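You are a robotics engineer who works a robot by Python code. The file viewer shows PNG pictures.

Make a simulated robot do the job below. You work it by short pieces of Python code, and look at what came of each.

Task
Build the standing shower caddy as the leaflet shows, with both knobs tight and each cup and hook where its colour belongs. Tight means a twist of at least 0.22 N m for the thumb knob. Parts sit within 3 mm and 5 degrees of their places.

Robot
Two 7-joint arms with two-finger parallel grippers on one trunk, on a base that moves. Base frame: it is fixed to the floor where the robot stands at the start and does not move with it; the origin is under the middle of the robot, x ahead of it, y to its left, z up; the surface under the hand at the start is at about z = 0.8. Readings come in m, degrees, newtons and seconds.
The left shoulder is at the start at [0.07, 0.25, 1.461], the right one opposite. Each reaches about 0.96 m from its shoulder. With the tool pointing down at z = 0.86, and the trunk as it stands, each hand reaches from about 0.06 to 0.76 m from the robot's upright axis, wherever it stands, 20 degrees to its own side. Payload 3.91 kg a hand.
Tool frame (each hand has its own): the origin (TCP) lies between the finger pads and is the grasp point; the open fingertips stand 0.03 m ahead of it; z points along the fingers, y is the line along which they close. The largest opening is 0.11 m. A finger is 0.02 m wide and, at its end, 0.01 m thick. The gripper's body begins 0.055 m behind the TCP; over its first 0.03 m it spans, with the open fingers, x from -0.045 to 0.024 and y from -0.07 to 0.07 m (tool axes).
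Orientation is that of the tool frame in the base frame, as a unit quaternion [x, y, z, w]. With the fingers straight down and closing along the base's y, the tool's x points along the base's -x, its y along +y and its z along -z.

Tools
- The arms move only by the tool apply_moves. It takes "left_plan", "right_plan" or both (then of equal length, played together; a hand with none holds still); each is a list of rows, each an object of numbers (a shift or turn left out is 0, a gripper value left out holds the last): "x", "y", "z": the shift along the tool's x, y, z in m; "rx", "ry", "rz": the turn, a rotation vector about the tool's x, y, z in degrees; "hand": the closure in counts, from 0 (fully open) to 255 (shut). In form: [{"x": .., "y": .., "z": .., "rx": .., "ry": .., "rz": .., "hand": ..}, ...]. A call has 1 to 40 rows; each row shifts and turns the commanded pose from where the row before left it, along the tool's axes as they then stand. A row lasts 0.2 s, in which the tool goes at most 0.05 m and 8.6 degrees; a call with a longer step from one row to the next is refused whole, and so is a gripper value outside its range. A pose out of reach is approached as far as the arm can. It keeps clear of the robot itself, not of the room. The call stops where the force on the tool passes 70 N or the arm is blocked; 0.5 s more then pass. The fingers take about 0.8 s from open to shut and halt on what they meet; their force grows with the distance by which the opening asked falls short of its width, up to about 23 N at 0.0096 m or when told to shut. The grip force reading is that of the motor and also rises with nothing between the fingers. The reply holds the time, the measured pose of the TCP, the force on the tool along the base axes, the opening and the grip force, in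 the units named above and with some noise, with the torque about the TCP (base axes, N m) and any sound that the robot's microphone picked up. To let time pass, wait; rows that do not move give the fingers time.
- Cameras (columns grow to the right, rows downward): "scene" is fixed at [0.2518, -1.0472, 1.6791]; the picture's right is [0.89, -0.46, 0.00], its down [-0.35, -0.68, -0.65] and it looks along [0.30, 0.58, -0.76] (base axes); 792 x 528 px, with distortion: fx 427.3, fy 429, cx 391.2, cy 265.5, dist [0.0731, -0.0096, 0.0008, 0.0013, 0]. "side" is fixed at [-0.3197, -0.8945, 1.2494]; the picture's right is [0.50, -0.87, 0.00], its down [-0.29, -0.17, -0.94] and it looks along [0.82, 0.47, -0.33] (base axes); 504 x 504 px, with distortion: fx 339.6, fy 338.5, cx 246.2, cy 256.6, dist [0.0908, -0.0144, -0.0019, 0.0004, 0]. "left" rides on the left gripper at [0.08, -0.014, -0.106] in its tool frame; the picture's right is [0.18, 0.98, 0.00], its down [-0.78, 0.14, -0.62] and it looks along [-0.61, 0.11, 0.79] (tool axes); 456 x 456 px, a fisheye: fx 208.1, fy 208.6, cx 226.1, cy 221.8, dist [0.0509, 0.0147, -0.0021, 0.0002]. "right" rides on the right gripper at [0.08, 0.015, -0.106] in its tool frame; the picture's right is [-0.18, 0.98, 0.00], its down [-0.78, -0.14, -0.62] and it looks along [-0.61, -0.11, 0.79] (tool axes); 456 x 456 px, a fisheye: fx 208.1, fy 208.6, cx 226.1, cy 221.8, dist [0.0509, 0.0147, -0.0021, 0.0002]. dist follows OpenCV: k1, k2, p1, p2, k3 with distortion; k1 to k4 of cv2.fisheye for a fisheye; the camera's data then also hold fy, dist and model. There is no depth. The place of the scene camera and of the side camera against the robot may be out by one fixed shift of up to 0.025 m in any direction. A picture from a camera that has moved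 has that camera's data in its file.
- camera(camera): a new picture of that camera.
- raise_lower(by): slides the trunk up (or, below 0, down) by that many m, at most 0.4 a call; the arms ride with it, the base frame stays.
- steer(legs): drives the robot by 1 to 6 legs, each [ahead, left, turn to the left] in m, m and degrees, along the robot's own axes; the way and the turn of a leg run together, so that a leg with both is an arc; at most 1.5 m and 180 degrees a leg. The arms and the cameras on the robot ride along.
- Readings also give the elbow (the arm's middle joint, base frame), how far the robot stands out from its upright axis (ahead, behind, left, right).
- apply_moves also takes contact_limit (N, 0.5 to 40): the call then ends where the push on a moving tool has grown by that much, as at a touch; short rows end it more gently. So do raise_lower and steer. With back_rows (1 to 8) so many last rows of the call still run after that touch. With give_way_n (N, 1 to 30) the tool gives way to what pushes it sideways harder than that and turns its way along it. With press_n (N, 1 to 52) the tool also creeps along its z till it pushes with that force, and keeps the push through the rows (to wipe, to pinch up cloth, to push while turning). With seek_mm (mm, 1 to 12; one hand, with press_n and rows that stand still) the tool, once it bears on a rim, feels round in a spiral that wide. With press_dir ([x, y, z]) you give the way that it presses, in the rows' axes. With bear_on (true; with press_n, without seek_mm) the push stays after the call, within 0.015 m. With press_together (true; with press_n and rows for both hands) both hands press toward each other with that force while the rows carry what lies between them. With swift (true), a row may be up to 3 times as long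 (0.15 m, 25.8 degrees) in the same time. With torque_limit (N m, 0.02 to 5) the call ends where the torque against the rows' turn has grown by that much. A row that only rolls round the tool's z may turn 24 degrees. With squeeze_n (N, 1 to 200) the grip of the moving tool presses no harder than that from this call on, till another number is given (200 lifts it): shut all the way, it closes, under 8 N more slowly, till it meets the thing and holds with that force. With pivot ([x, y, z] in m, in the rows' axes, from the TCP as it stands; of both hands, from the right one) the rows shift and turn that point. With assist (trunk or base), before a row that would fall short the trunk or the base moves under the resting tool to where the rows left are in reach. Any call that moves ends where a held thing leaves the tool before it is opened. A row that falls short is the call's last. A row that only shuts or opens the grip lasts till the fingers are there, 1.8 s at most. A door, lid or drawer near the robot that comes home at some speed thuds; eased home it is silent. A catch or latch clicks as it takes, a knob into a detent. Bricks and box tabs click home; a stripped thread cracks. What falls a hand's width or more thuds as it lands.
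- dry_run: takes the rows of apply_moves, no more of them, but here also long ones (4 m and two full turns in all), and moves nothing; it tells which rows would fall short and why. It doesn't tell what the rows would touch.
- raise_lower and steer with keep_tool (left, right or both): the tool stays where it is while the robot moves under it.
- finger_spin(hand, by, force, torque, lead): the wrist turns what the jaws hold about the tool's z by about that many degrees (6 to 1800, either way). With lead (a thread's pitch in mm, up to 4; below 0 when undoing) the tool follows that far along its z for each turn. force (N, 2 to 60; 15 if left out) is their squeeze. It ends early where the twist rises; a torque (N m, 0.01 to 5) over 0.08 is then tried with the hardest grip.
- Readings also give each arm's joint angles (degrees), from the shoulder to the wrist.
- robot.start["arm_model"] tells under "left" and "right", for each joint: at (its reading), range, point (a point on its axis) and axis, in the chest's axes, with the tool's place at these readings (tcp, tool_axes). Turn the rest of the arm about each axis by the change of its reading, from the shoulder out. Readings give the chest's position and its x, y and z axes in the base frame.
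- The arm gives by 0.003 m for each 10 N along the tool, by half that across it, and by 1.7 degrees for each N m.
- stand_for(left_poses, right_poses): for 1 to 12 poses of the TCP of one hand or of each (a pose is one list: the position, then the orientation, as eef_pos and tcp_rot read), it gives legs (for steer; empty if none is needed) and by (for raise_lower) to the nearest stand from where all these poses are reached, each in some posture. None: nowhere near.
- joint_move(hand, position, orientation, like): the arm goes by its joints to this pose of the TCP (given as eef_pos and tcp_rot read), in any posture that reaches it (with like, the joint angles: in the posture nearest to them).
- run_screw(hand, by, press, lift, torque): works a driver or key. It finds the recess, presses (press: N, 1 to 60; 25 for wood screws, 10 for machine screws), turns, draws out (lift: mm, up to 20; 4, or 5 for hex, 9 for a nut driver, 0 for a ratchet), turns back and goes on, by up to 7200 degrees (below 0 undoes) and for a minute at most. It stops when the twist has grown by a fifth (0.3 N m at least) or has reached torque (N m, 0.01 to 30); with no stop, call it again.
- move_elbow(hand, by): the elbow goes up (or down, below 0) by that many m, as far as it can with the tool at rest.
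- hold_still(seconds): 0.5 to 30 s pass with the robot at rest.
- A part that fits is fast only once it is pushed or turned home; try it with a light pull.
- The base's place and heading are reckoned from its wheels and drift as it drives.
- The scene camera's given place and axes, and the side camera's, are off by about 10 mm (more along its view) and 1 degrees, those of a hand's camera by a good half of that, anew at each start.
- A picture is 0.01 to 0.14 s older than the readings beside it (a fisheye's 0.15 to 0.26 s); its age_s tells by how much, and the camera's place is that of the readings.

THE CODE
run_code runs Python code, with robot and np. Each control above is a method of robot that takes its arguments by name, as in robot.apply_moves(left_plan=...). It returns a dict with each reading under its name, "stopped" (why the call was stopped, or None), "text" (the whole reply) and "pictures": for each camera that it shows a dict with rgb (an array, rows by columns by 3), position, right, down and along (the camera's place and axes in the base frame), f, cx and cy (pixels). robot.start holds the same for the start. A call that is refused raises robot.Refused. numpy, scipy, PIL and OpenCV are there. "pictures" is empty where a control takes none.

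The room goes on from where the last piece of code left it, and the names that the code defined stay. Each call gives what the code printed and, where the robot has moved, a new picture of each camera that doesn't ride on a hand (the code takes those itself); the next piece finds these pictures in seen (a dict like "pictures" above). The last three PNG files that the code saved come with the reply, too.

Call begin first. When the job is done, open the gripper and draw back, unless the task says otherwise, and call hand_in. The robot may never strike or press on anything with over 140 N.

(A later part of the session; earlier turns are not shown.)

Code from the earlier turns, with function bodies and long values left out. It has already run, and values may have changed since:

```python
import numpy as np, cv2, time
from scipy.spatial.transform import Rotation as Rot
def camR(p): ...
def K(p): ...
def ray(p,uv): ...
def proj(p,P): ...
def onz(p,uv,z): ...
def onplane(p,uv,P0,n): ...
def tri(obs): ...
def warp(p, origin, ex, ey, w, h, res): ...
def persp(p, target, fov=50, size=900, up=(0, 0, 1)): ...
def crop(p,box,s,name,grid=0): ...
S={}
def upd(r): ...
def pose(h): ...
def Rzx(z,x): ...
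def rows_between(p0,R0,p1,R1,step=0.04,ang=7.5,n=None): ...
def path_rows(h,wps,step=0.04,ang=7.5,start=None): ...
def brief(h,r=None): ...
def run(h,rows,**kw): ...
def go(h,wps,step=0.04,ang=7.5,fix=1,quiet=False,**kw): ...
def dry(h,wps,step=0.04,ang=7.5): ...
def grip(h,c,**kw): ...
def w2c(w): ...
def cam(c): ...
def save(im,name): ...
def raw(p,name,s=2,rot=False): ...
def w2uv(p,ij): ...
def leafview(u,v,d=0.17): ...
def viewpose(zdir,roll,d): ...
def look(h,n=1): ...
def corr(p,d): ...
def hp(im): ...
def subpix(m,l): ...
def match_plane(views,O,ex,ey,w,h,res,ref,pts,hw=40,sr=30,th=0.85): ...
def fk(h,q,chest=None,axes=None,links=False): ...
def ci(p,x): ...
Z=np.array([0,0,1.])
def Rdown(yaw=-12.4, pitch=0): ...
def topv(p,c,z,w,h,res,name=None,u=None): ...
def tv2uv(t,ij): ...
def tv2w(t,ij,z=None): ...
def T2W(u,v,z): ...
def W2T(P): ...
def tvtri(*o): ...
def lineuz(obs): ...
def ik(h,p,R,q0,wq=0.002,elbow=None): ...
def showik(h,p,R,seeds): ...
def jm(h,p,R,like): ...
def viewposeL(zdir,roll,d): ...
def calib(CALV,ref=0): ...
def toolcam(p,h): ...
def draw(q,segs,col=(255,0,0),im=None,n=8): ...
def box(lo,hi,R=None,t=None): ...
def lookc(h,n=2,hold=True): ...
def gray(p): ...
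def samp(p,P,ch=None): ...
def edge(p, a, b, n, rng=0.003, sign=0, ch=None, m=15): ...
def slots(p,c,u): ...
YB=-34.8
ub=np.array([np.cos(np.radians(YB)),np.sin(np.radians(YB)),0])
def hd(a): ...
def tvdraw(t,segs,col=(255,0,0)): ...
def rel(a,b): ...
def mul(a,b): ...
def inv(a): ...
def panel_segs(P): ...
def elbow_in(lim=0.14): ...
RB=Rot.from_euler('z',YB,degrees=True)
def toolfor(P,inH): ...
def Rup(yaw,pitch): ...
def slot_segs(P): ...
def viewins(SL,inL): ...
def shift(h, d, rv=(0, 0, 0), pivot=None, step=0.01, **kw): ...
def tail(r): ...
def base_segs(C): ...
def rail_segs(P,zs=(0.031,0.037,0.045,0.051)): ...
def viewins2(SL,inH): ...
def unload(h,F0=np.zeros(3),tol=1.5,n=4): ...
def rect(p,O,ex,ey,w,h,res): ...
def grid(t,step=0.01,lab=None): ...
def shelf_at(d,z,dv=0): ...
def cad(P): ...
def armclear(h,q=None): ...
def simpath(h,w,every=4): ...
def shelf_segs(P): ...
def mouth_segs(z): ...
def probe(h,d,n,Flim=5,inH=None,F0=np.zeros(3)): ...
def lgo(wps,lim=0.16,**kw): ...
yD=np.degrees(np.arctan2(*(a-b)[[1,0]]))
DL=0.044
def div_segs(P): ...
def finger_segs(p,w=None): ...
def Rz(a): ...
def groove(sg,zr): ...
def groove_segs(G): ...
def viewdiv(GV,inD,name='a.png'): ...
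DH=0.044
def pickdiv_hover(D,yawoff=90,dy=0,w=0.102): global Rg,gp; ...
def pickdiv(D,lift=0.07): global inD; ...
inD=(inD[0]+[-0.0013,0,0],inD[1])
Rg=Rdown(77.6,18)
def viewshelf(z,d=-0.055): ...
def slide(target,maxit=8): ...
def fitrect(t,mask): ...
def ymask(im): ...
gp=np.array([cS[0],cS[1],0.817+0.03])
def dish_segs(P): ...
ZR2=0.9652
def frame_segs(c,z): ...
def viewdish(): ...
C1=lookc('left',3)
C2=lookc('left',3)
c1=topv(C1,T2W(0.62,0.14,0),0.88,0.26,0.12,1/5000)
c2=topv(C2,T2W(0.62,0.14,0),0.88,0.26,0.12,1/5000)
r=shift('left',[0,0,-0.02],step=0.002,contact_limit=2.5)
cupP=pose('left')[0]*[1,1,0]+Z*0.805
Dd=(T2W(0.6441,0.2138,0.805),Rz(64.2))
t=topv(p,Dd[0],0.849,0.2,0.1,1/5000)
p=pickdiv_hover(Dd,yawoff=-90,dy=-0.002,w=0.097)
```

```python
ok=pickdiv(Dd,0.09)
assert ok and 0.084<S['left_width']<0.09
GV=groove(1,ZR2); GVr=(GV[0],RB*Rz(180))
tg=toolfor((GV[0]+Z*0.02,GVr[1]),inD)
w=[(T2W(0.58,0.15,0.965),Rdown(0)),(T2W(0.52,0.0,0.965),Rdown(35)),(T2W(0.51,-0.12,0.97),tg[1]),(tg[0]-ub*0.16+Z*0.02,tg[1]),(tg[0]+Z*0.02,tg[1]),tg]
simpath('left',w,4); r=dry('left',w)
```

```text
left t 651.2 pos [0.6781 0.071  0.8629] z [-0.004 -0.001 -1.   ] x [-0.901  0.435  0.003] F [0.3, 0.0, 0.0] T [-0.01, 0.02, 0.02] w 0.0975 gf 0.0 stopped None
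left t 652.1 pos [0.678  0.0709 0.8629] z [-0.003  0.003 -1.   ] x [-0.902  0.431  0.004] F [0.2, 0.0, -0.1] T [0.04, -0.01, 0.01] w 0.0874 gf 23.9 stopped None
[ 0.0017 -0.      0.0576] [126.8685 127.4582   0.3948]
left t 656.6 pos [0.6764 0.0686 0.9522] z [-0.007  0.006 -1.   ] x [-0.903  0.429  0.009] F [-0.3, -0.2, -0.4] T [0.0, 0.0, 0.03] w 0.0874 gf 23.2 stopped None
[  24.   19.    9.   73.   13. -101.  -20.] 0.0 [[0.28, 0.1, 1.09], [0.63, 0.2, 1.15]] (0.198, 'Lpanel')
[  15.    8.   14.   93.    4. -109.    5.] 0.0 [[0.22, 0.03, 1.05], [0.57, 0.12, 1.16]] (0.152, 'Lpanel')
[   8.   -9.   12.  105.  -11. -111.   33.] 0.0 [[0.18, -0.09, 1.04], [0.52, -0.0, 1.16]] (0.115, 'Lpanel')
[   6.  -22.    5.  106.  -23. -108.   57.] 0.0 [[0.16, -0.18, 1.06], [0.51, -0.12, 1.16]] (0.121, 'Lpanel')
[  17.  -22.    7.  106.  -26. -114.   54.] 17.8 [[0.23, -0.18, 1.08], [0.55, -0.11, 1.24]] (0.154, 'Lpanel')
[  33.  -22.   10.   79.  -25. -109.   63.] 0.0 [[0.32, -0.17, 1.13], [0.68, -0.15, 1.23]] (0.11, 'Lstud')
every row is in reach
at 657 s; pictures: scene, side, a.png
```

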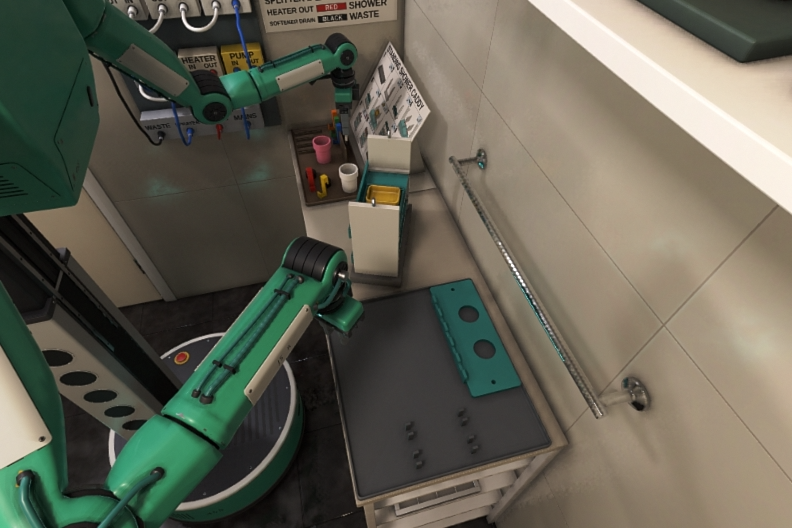

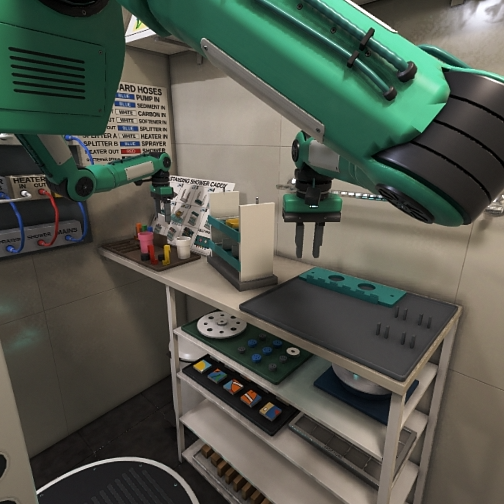

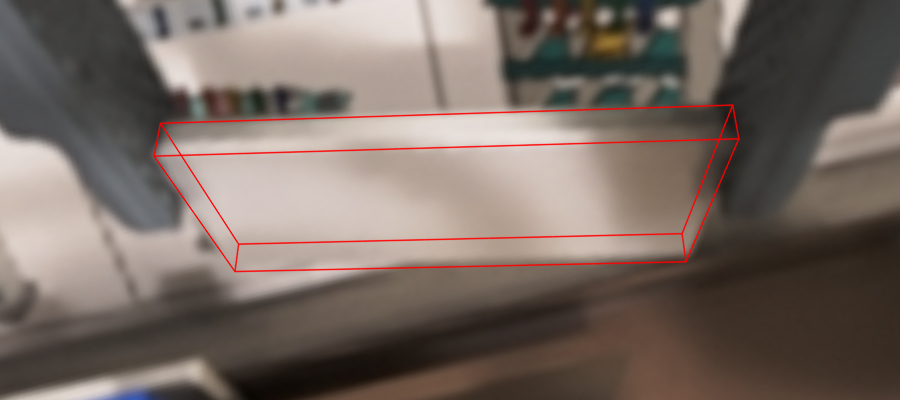

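```python
r=lgo(w[:4])
brief('left')
print(W2T(pose('left')[0]))
import inspect
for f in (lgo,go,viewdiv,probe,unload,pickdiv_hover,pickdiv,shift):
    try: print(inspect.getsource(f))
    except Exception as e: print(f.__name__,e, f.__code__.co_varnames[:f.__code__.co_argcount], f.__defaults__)
```

```text
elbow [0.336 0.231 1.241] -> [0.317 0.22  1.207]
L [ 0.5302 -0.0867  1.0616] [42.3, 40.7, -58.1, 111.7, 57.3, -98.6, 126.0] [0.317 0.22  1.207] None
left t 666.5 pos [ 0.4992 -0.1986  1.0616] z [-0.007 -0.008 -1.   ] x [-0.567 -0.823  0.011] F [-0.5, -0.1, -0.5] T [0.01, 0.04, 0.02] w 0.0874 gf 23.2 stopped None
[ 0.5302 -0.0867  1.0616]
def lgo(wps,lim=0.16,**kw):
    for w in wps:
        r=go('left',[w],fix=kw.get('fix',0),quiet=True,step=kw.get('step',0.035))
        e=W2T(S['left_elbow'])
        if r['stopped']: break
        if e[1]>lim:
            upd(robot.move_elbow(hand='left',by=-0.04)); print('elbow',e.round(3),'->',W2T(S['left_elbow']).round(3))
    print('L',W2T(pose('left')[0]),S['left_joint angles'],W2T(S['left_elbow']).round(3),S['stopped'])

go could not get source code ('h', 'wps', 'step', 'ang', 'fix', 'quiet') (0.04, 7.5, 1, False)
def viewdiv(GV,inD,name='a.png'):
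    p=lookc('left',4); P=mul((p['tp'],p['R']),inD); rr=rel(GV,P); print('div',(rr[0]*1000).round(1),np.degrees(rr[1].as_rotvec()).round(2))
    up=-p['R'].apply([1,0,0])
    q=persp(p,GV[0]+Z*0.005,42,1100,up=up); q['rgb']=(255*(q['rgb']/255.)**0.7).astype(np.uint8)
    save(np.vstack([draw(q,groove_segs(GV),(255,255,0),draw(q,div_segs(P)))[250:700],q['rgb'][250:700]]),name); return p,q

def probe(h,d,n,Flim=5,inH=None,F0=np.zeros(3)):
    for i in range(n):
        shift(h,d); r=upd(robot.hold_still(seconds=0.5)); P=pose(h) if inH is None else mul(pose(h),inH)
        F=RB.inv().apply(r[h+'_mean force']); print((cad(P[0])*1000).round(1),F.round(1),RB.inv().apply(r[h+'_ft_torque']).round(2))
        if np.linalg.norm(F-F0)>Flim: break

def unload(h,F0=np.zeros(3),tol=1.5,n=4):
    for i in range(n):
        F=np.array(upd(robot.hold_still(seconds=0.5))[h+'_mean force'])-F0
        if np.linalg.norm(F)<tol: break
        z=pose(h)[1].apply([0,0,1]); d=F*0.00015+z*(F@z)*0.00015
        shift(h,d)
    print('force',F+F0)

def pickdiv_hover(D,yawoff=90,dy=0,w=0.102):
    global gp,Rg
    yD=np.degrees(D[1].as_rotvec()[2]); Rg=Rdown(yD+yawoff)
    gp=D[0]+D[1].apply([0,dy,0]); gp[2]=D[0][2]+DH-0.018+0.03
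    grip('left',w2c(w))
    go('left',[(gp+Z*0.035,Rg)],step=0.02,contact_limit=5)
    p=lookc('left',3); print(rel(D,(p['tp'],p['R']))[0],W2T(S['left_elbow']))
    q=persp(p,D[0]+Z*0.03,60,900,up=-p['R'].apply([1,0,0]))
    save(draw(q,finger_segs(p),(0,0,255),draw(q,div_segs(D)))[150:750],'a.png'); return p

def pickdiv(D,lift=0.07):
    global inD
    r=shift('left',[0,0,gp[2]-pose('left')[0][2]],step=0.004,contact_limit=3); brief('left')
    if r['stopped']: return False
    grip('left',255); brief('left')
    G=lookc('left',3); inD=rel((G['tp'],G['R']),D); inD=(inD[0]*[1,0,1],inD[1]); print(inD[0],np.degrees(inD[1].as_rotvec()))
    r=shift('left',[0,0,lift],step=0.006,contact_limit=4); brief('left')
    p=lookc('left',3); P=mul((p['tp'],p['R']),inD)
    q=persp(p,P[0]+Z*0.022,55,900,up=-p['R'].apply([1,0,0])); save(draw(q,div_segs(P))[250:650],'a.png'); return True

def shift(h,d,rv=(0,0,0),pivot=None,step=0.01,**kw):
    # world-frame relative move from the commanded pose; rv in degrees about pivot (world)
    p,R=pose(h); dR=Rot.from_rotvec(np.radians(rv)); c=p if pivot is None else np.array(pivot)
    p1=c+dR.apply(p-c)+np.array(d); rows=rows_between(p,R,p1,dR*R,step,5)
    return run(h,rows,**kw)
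at 666 s; pictures: scene, side
```

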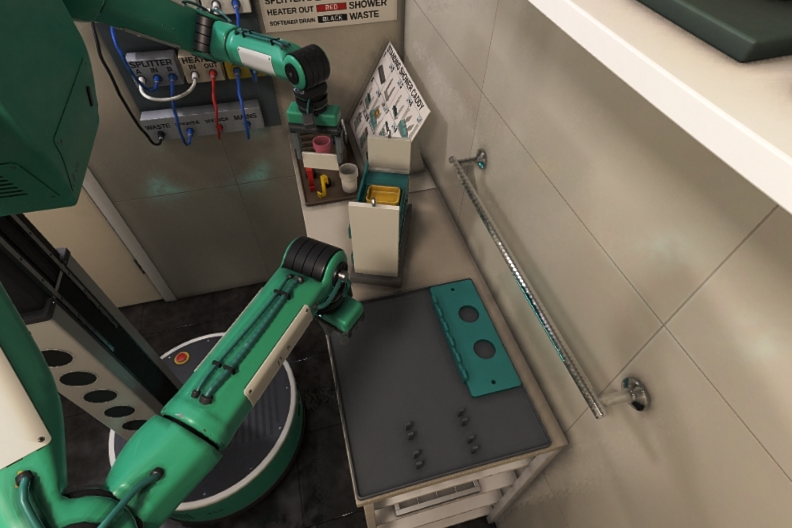

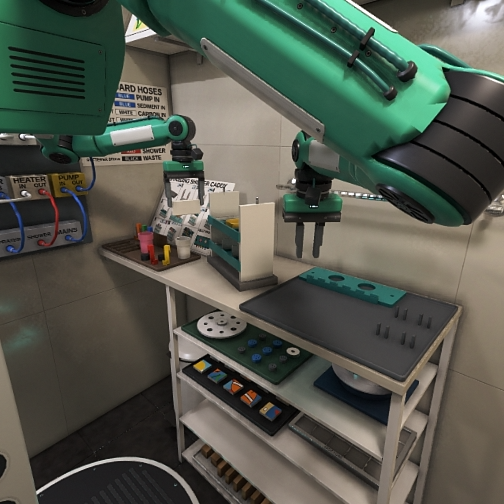

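```python
r=go('left',w[4:],step=0.02,contact_limit=6); print(W2T(S['left_elbow']))
p,q=viewdiv(GVr,inD)
```

```text
left t 675.1 pos [ 0.6308 -0.2912  1.0428] z [-0.004 -0.002 -1.   ] x [-0.562 -0.827  0.004] F [0.8, -0.1, -0.5] T [0.01, -0.04, -0.02] w 0.0874 gf 23.1 stopped None
[0.4034 0.1084 1.2111]
div [-0.7  0.4 20.4] [-0.1  -0.    0.31]
at 676 s; pictures: scene, side, a.png
```

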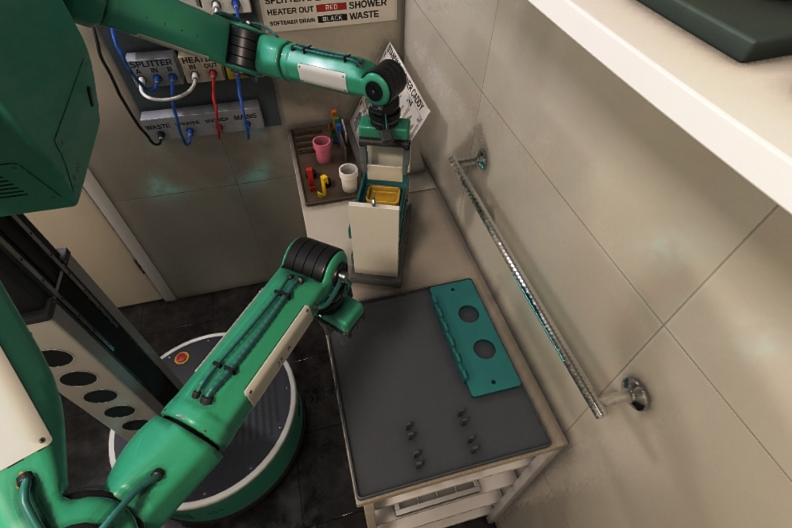

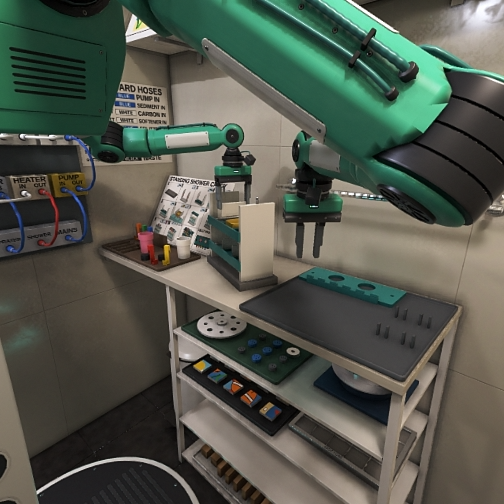

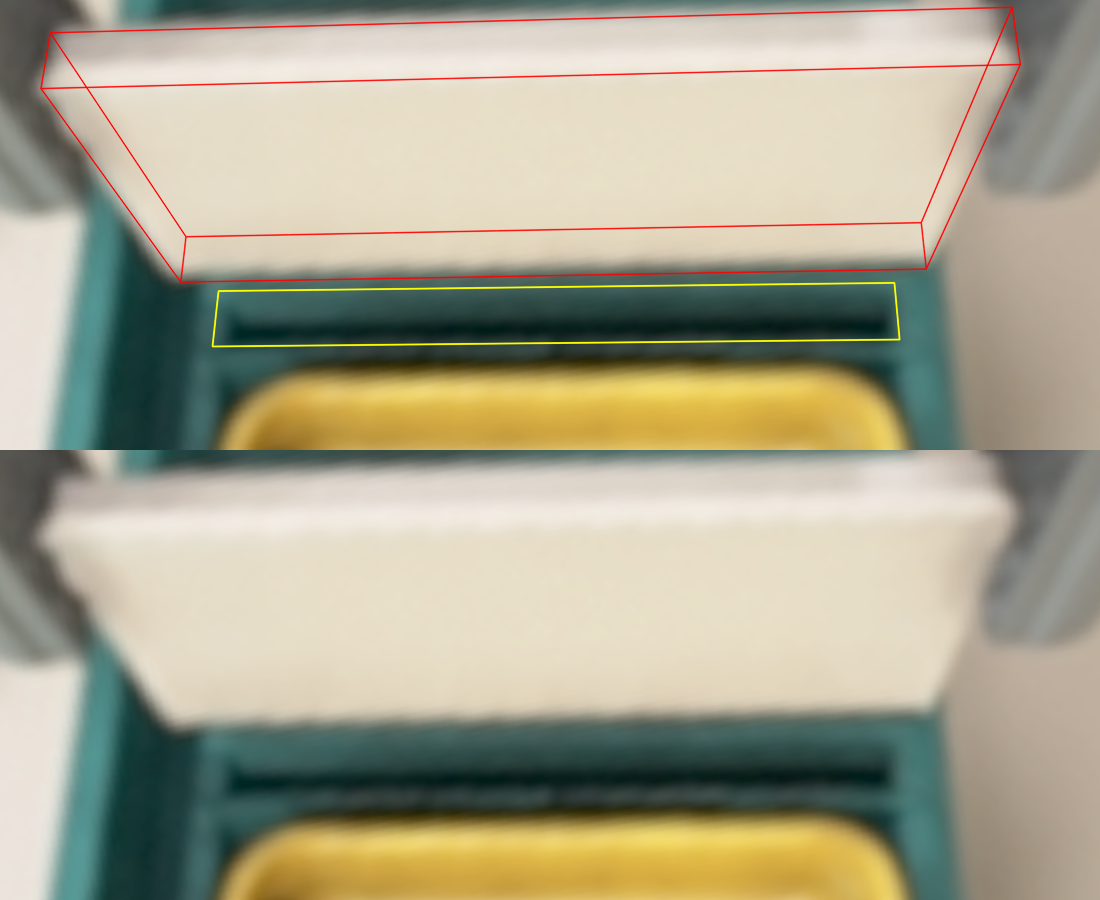

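```python
shift('left',GVr[1].apply([0.0005,-0.0003,0])+Z*-0.012,rv=(0,0,-0.3))
P=mul(pose('left'),inD); print((rel(GVr,P)[0]*1000).round(1))
r=shift('left',[0,0,-0.022],step=0.002,contact_limit=3); brief('left')
P=mul(pose('left'),inD); print((rel(GVr,P)[0]*1000).round(1))
p,q=viewdiv(GVr,inD)
```

```text
[-0.3  0.   9.3]
STOPPED: stopped in row 12 (left hand): the force on the tool changed by as much as was asked; the commanded pose now lies on the row's line, as far along as the tool got
left t 679.3 pos [ 0.6302 -0.2895  1.0132] z [-0.002 -0.001 -1.   ] x [-0.571 -0.821  0.002] F [-0.2, -0.7, 0.0] T [-0.02, 0.01, 0.03] w 0.0874 gf 22.9 stopped stopped in row 12 (left hand): the force on the tool changed by as much as was asked; the commanded pose now lies on the row's line, as far along as the tool got
[ 0.2 -1.7 -9.6]
div [-0.4 -1.7 -9.1] [-0.17 -0.03 -0.26]
at 680 s; pictures: scene, side, a.png
```

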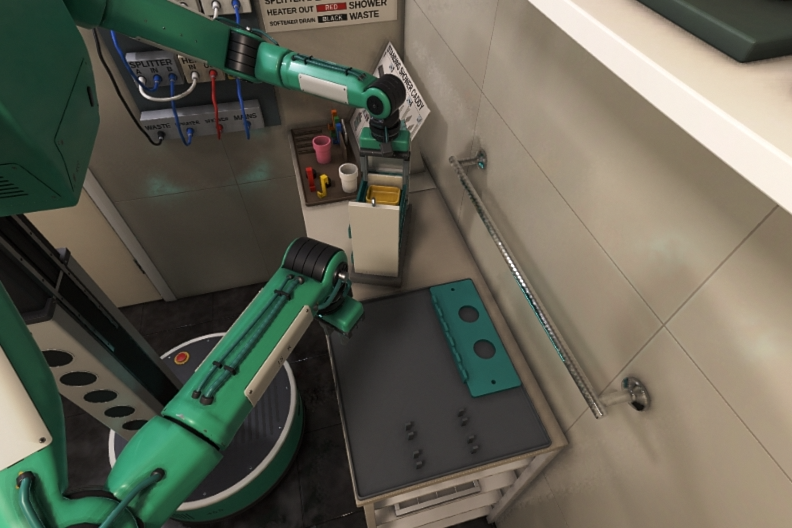

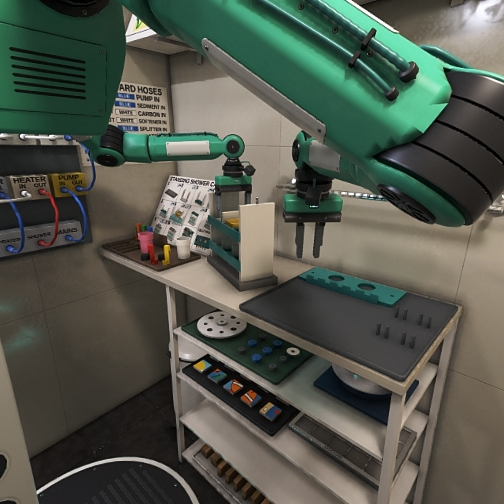

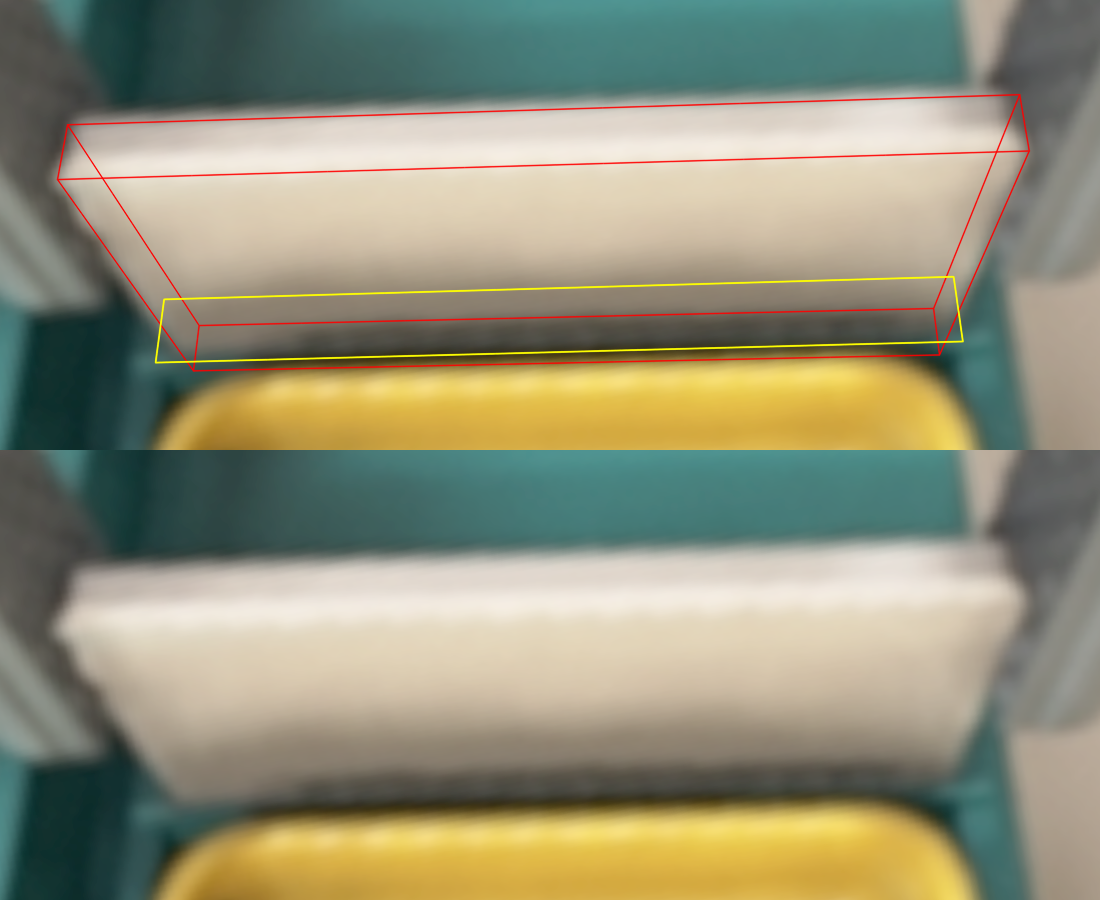

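```python
probe('left',-Z*0.0010,3,4,inD)
unload('left')
grip('left',w2c(0.10)); brief('left')
r=shift('left',[0,0,0.04],step=0.006,contact_limit=4); brief('left')
p=lookc('left',4)
q=persp(p,GV[0]+Z*0.02,55,1000,up=-p['R'].apply([1,0,0]))
save(draw(q,div_segs((GV[0]-Z*0.0087,GV[1])))[200:800],'a.png')
```

```text
[  1.4  43.  133.4] [-0.4  0.6  2.4] [0.07 0.01 0.02]
[  1.   43.  133.4] [ 0.9 -0.1  4.4] [0.   0.01 0.01]
force [-0.3  -0.13  0.12]
left t 684.5 pos [ 0.6293 -0.2906  1.0135] z [-0.003  0.001 -1.   ] x [-0.571 -0.821  0.001] F [-0.5, -0.8, 0.3] T [-0.01, -0.04, 0.01] w 0.0999 gf 0.0 stopped None
left t 686.5 pos [ 0.63   -0.2891  1.054 ] z [-0.003  0.001 -1.   ] x [-0.571 -0.821  0.001] F [-0.3, -0.6, -0.3] T [-0.03, 0.0, -0.01] w 0.0999 gf 0.1 stopped None
at 687 s; pictures: scene, side, a.png
```

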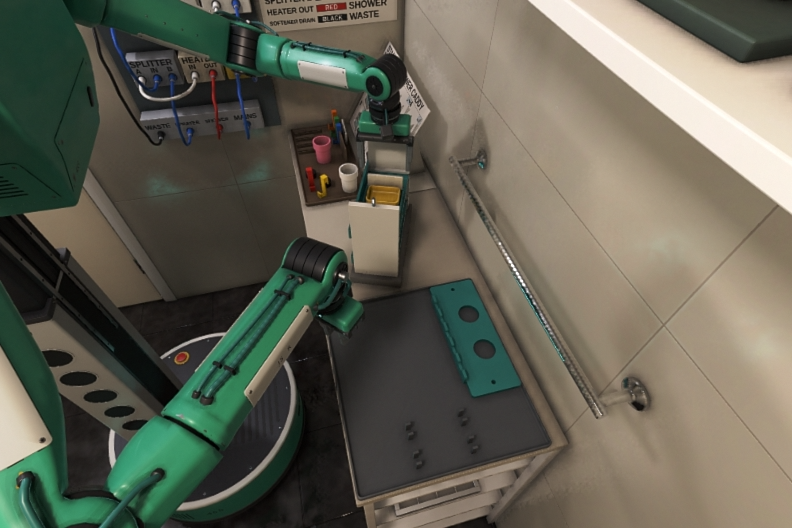

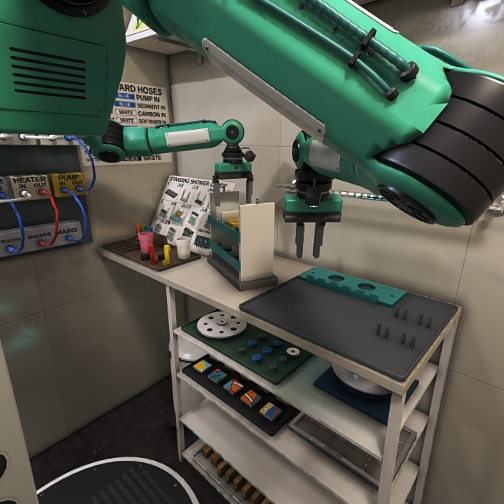

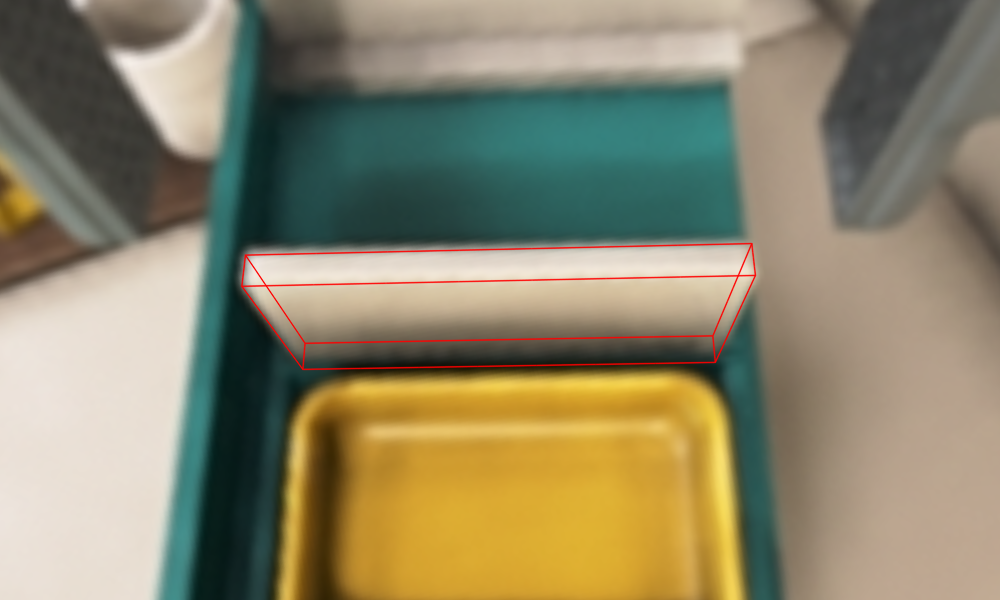

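```python
print(W2T(Dc[0]),np.degrees(Dc[1].as_rotvec()),DH)
yD=np.degrees(Dc[1].as_rotvec()[2]); Rg=Rdown(yD-90); print(hd(Rg))
gp=Dc[0].copy(); gp[2]=Dc[0][2]+DH-0.018+0.03
wb=[(tg[0]-ub*0.16+Z*0.015,tg[1]),(T2W(0.51,-0.12,0.97),tg[1]),(T2W(0.52,0.0,0.96),Rdown(35)),(T2W(0.58,0.15,0.95),Rdown(0)),(T2W(0.64,0.29,0.94),Rg),(gp+Z*0.035,Rg),(gp,Rg)]
print(W2T(gp))
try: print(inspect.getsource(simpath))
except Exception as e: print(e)
simpath('left',wb,6)
```

```text
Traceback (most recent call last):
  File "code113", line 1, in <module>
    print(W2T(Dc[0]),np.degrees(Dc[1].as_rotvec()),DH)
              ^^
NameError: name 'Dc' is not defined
at 687 s; pictures: none, as the robot has not moved
```

```python
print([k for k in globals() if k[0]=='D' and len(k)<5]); print(W2T(Dd[0]),np.degrees(Dd[1].as_rotvec()),DH)
a,b=T2W(0.6538,0.3663,0.805),T2W(0.6502,0.2772,0.805); d=a-b; print(np.degrees(np.arctan2(d[1],d[0])),np.linalg.norm(d))
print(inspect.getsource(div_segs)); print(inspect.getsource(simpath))
```

```text
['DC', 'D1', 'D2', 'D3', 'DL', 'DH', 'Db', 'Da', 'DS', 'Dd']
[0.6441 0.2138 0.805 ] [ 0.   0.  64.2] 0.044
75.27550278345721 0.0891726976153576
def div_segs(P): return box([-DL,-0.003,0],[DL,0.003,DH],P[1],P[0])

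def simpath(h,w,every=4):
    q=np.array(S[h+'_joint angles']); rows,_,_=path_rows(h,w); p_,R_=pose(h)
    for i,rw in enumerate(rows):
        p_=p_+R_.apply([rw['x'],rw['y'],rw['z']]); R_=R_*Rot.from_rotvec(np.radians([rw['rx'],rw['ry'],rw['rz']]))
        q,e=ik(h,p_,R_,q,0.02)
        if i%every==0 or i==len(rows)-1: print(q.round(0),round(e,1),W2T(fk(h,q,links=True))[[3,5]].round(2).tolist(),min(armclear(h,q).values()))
at 687 s; pictures: none, as the robot has not moved
```

```python
Dc=((a+b)/2,Rz(75.3))
yD=75.3; Rg=Rdown(yD-90); print(hd(Rg))
gp=Dc[0].copy(); gp[2]=Dc[0][2]+DH-0.018+0.03
wb=[(tg[0]-ub*0.16+Z*0.015,tg[1]),(T2W(0.51,-0.12,0.97),tg[1]),(T2W(0.52,0.0,0.96),Rdown(35)),(T2W(0.58,0.15,0.95),Rdown(0)),(T2W(0.64,0.29,0.94),Rg),(gp+Z*0.035,Rg),(gp,Rg)]
print(W2T(gp))
simpath('left',wb,4)
```

```text
Traceback (most recent call last):
  File "code115", line 2, in <module>
    yD=75.3; Rg=Rdown(yD-90); print(hd(Rg))
                                    ~~^^^^
  File "code35", line 5, in hd
    def hd(a): return np.array([np.cos(np.radians(a)),np.sin(np.radians(a)),0])
                                       ~~~~~~~~~~^^^
TypeError: loop of ufunc does not support argument 0 of type scipy.spatial.transform._rotation.Rotation which has no callable radians method
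at 687 s; pictures: none, as the robot has not moved
```

```python
gp=Dc[0].copy(); gp[2]=Dc[0][2]+DH-0.018+0.03
wb=[(tg[0]-ub*0.16+Z*0.015,tg[1]),(T2W(0.51,-0.12,0.97),tg[1]),(T2W(0.52,0.0,0.96),Rdown(35)),(T2W(0.58,0.15,0.95),Rdown(0)),(T2W(0.64,0.29,0.94),Rg),(gp+Z*0.035,Rg),(gp,Rg)]
print(W2T(gp))
simpath('left',wb,4)
```

```text
[0.652  0.3218 0.861 ]
[ 50.  27. -59.  89.  55. -98. 117.] 0.0 [[0.39, 0.14, 1.21], [0.64, -0.13, 1.24]] (0.125, 'Lstud')
[ 39.  39. -59. 110.  53. -97. 126.] 0.0 [[0.31, 0.21, 1.19], [0.52, -0.1, 1.22]] (0.147, 'Lpanel')
[ 36.  43. -63. 106.  51. -87. 112.] 0.0 [[0.29, 0.23, 1.19], [0.52, -0.06, 1.16]] (0.107, 'Lpanel')
[ 38.  54. -63.  99.  59. -77.  74.] 0.0 [[0.26, 0.28, 1.24], [0.54, 0.06, 1.15]] (0.119, 'Lpanel')
[ 42.  57. -63.  81.  68. -71.  30.] 0.0 [[0.26, 0.3, 1.26], [0.59, 0.18, 1.14]] (0.191, 'Lpanel')
[ 47.  50. -62.  50.  74. -68.  -6.] 0.0 [[0.31, 0.26, 1.25], [0.65, 0.31, 1.11]] (0.293, 'Lpanel')
[ 48.  40. -61.  29.  75. -63. -18.] 0.0 [[0.34, 0.22, 1.23], [0.65, 0.32, 1.05]] (0.303, 'Lpanel')
at 687 s; pictures: none, as the robot has not moved
```

```python
def lgo2(wps,lim=0.15,seg=0.06,**kw):
    for wp in wps:
        p0,R0=pose('left'); R1=wp[1] if wp[1] is not None else R0
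        n=int(max(1,np.ceil(np.linalg.norm(wp[0]-p0)/seg),np.ceil(np.degrees((R0.inv()*R1).magnitude())/20)))
        for i in range(1,n+1):
            f=i/n; r=go('left',[(p0+(wp[0]-p0)*f,R0*Rot.from_rotvec((R0.inv()*R1).as_rotvec()*f))],fix=0,quiet=True,step=kw.get('step',0.035))
            if r['stopped']: print('STOP',r['stopped']); return r
            e=W2T(S['left_elbow'])
            if e[1]>lim:
                upd(robot.move_elbow(hand='left',by=-0.035)); print('elbow',e.round(3),'->',W2T(S['left_elbow']).round(3))
    print('L',W2T(pose('left')[0]),S['left_joint angles'],W2T(S['left_elbow']).round(3),S['stopped']); return r
r=go('left',[wb[0]],step=0.03,fix=0); print(W2T(S['left_elbow']))
r=lgo2(wb[1:4])
```

```text
left t 688.8 pos [ 0.4991 -0.1995  1.0579] z [-0.002 -0.013 -1.   ] x [-0.57  -0.822  0.012] F [-0.1, 0.0, 0.7] T [0.01, 0.01, 0.02] w 0.0999 gf 0.0 stopped None
[0.315  0.2128 1.196 ]
elbow [0.309 0.201 1.184] -> [0.289 0.184 1.152]
elbow [0.281 0.171 1.134] -> [0.244 0.133 1.096]
elbow [0.236 0.164 1.11 ] -> [0.208 0.119 1.074]
elbow [0.204 0.153 1.09 ] -> [0.178 0.082 1.056]
elbow [0.2   0.18  1.105] -> [0.194 0.126 1.072]
elbow [0.211 0.163 1.097] -> [0.222 0.075 1.066]
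L [0.5791 0.1499 0.9509] [15.3, 14.7, 10.8, 87.4, 11.6, -104.9, 1.1] [0.222 0.075 1.066] None
at 702 s; pictures: scene, side
```

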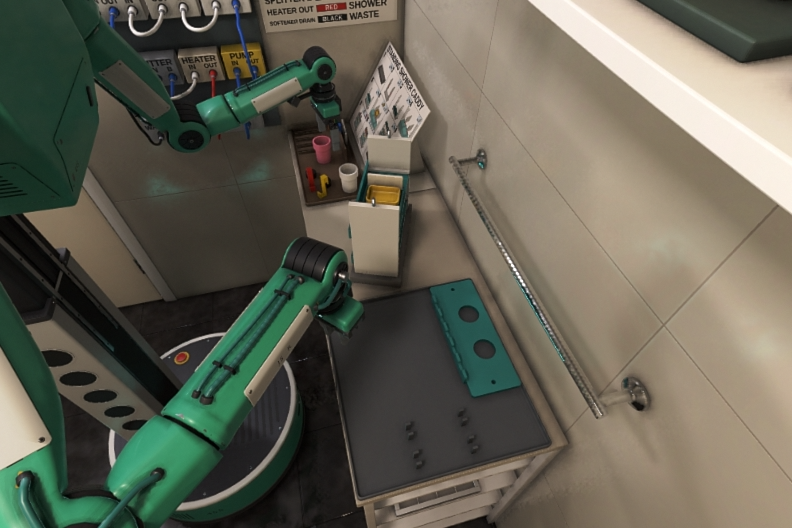

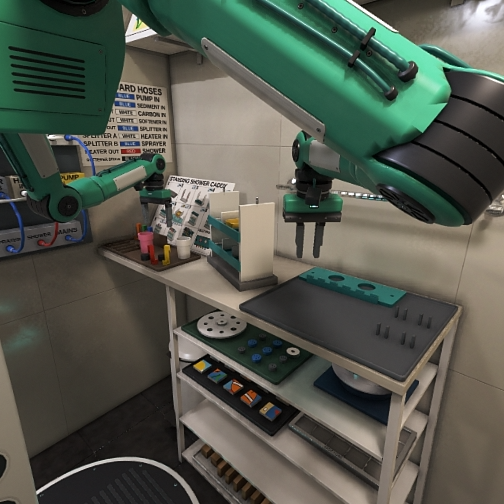

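```python
grip('left',w2c(0.098))
r=lgo2([(T2W(0.645,0.30,0.94),Rg)],lim=0.17)
go('left',[(gp+Z*0.06,Rg)],step=0.02,contact_limit=5)
p=lookc('left',3); print(rel(Dc,(p['tp'],p['R']))[0],W2T(S['left_elbow']))
q=persp(p,Dc[0]+Z*0.03,65,1000,up=-p['R'].apply([1,0,0]))
save(draw(q,finger_segs(p),(0,0,255),draw(q,div_segs(Dc)))[100:900],'a.png')
```

```text
L [0.6447 0.2983 0.939 ] [30.8, 27.4, 8.4, 55.7, 18.6, -91.6, -23.7] [0.299 0.16  1.141] None
left t 708.8 pos [0.7064 0.1743 0.9201] z [-0.006  0.003 -1.   ] x [-0.968  0.252  0.006] F [0.4, 0.6, -0.1] T [0.0, 0.0, -0.01] w 0.0984 gf 0.1 stopped None
[ 0.0001 -0.0004  0.1149] [0.3185 0.1644 1.157 ]
at 709 s; pictures: scene, side, a.png
```

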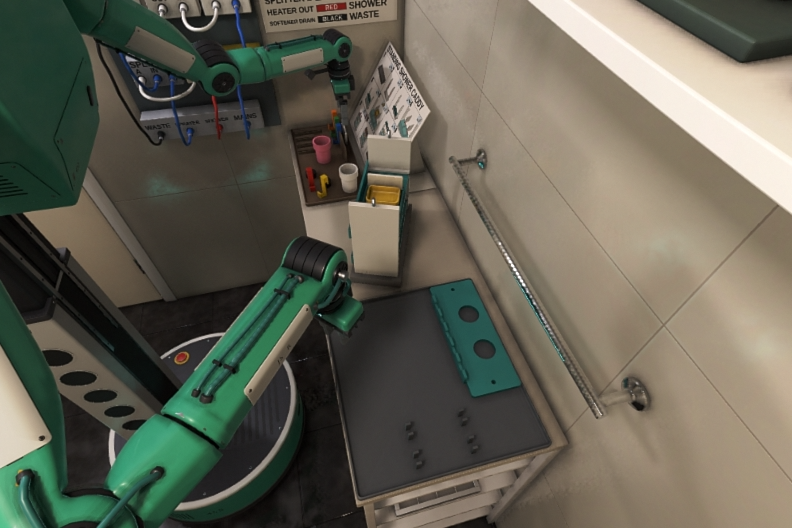

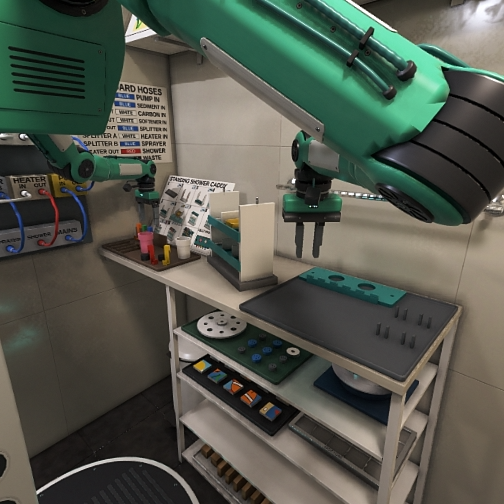

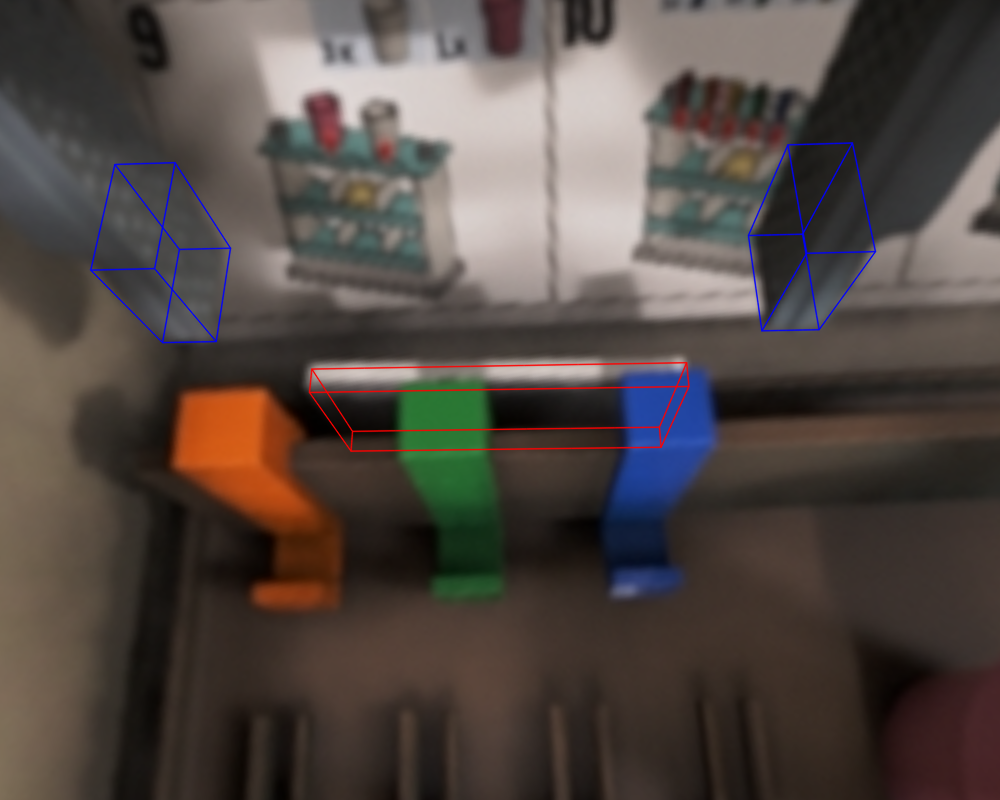

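```python
pH1=lookc('left',4)
Dc=(Dc[0]+T2W(0.001,0.0003,0)-T2W(0,0,0),Dc[1]); gp=Dc[0].copy(); gp[2]=Dc[0][2]+DH-0.018+0.03
go('left',[(gp+Z*0.035,Rg)],step=0.006,contact_limit=3)
pH2=lookc('left',4)
print(W2T(S['left_elbow']))
ok=pickdiv(Dc,0.085)
print(W2T(S['left_elbow']))
```

```text
left t 712.5 pos [0.7058 0.1743 0.8963] z [-0.    -0.002 -1.   ] x [-0.968  0.25  -0.   ] F [0.2, -0.2, -0.2] T [-0.01, 0.0, 0.03] w 0.0984 gf 0.0 stopped None
[0.3222 0.1619 1.159 ]
left t 715.3 pos [0.7071 0.1745 0.8603] z [-0.    -0.002 -1.   ] x [-0.968  0.25  -0.   ] F [0.0, -0.5, 0.0] T [-0.01, -0.01, 0.02] w 0.0984 gf 0.1 stopped None
left t 716.5 pos [0.7071 0.1744 0.8605] z [-0.002 -0.002 -1.   ] x [-0.968  0.252  0.002] F [0.0, -0.3, 0.0] T [-0.03, 0.01, -0.03] w 0.0872 gf 22.8 stopped None
[-0.     -0.      0.0551] [126.9845 127.2573  -0.058 ]
left t 720.8 pos [0.7059 0.1735 0.9464] z [-0.002 -0.002 -1.   ] x [-0.968  0.252  0.002] F [-0.1, -0.3, -0.4] T [0.01, -0.01, 0.0] w 0.0872 gf 23.2 stopped None
[0.3141 0.1703 1.1571]
at 721 s; pictures: scene, side, a.png
```

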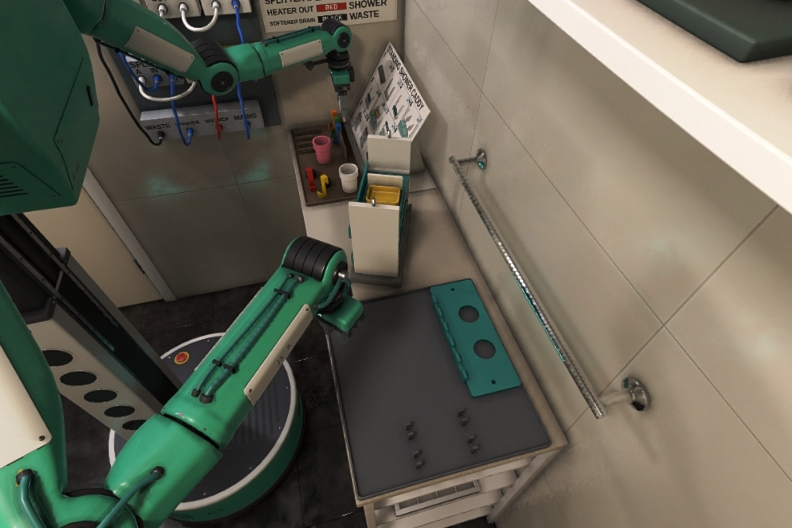

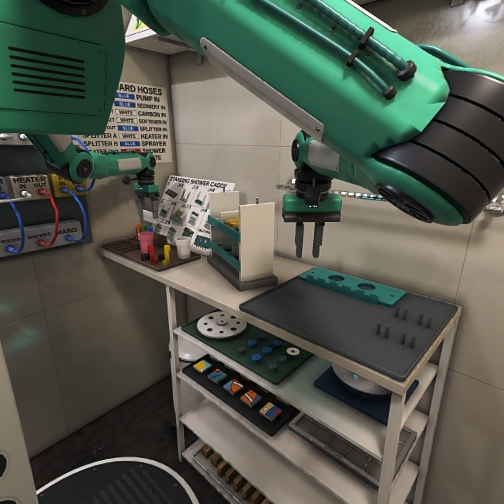

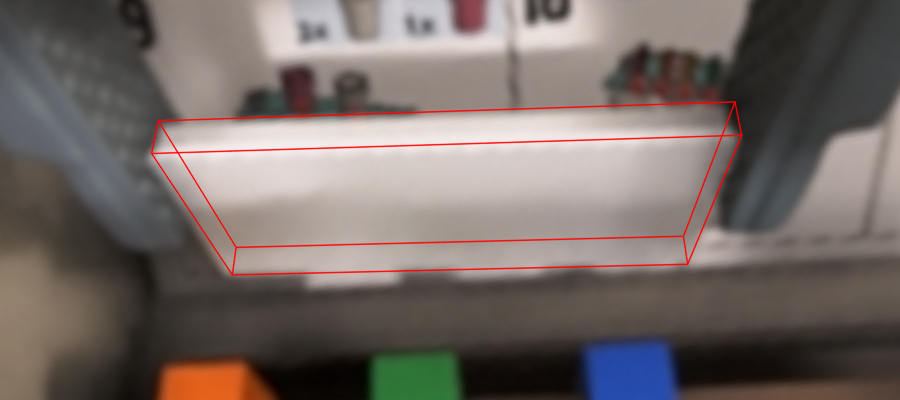

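```python
GV=groove(-1,ZR2); GVr=(GV[0],RB*Rz(180)); tg=toolfor((GV[0]+Z*0.02,GVr[1]),inD)
print(W2T(tg[0]),tg[1].apply([1,0,0]))
w=[(T2W(0.58,0.15,0.965),Rdown(0)),(T2W(0.52,0.0,0.965),Rdown(35)),(T2W(0.50,-0.16,0.97),tg[1]),(tg[0]-ub*0.15+Z*0.02,tg[1]),(tg[0]+Z*0.02,tg[1]),tg]
dry('left',w)
r=lgo2(w[:4],lim=0.16)
```

```text
[ 0.6445 -0.2279  1.0403] [-0.569  -0.8224  0.0023]
every row is in reach
elbow [0.35  0.174 1.195] -> [0.327 0.164 1.162]
L [ 0.5053 -0.1711  1.0622] [41.8, 30.2, -60.8, 112.9, 51.9, -103.9, 134.5] [0.343 0.155 1.175] None
at 736 s; pictures: scene, side
```

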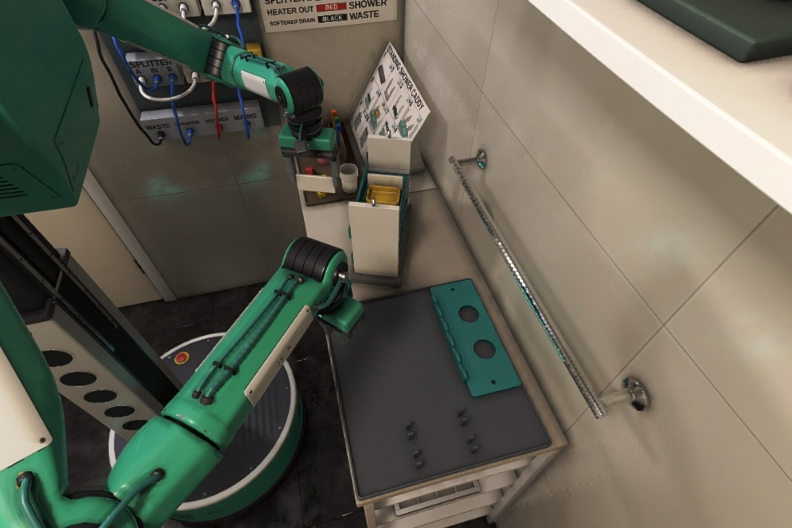

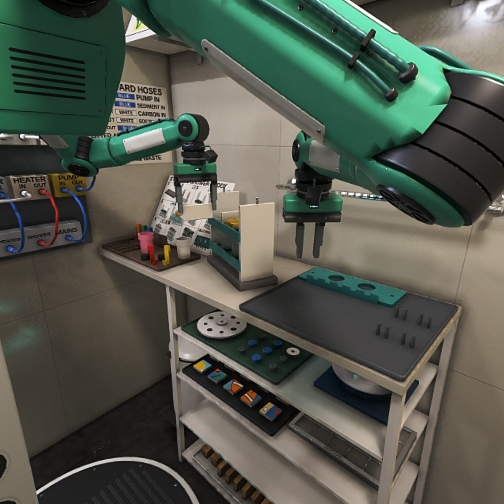

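```python
r=go('left',w[4:],step=0.02,contact_limit=5); print(W2T(S['left_elbow']))
p,q=viewdiv(GVr,inD)
```

```text
left t 744.1 pos [ 0.5811 -0.3631  1.0399] z [-0.007  0.001 -1.   ] x [-0.573 -0.819  0.003] F [0.2, -0.5, 0.7] T [-0.03, -0.02, -0.01] w 0.0872 gf 23.0 stopped None
[0.4116 0.0589 1.1967]
div [-1.5  1.4 19.7] [-0.   -0.4  -0.23]
at 745 s; pictures: scene, side, a.png
```

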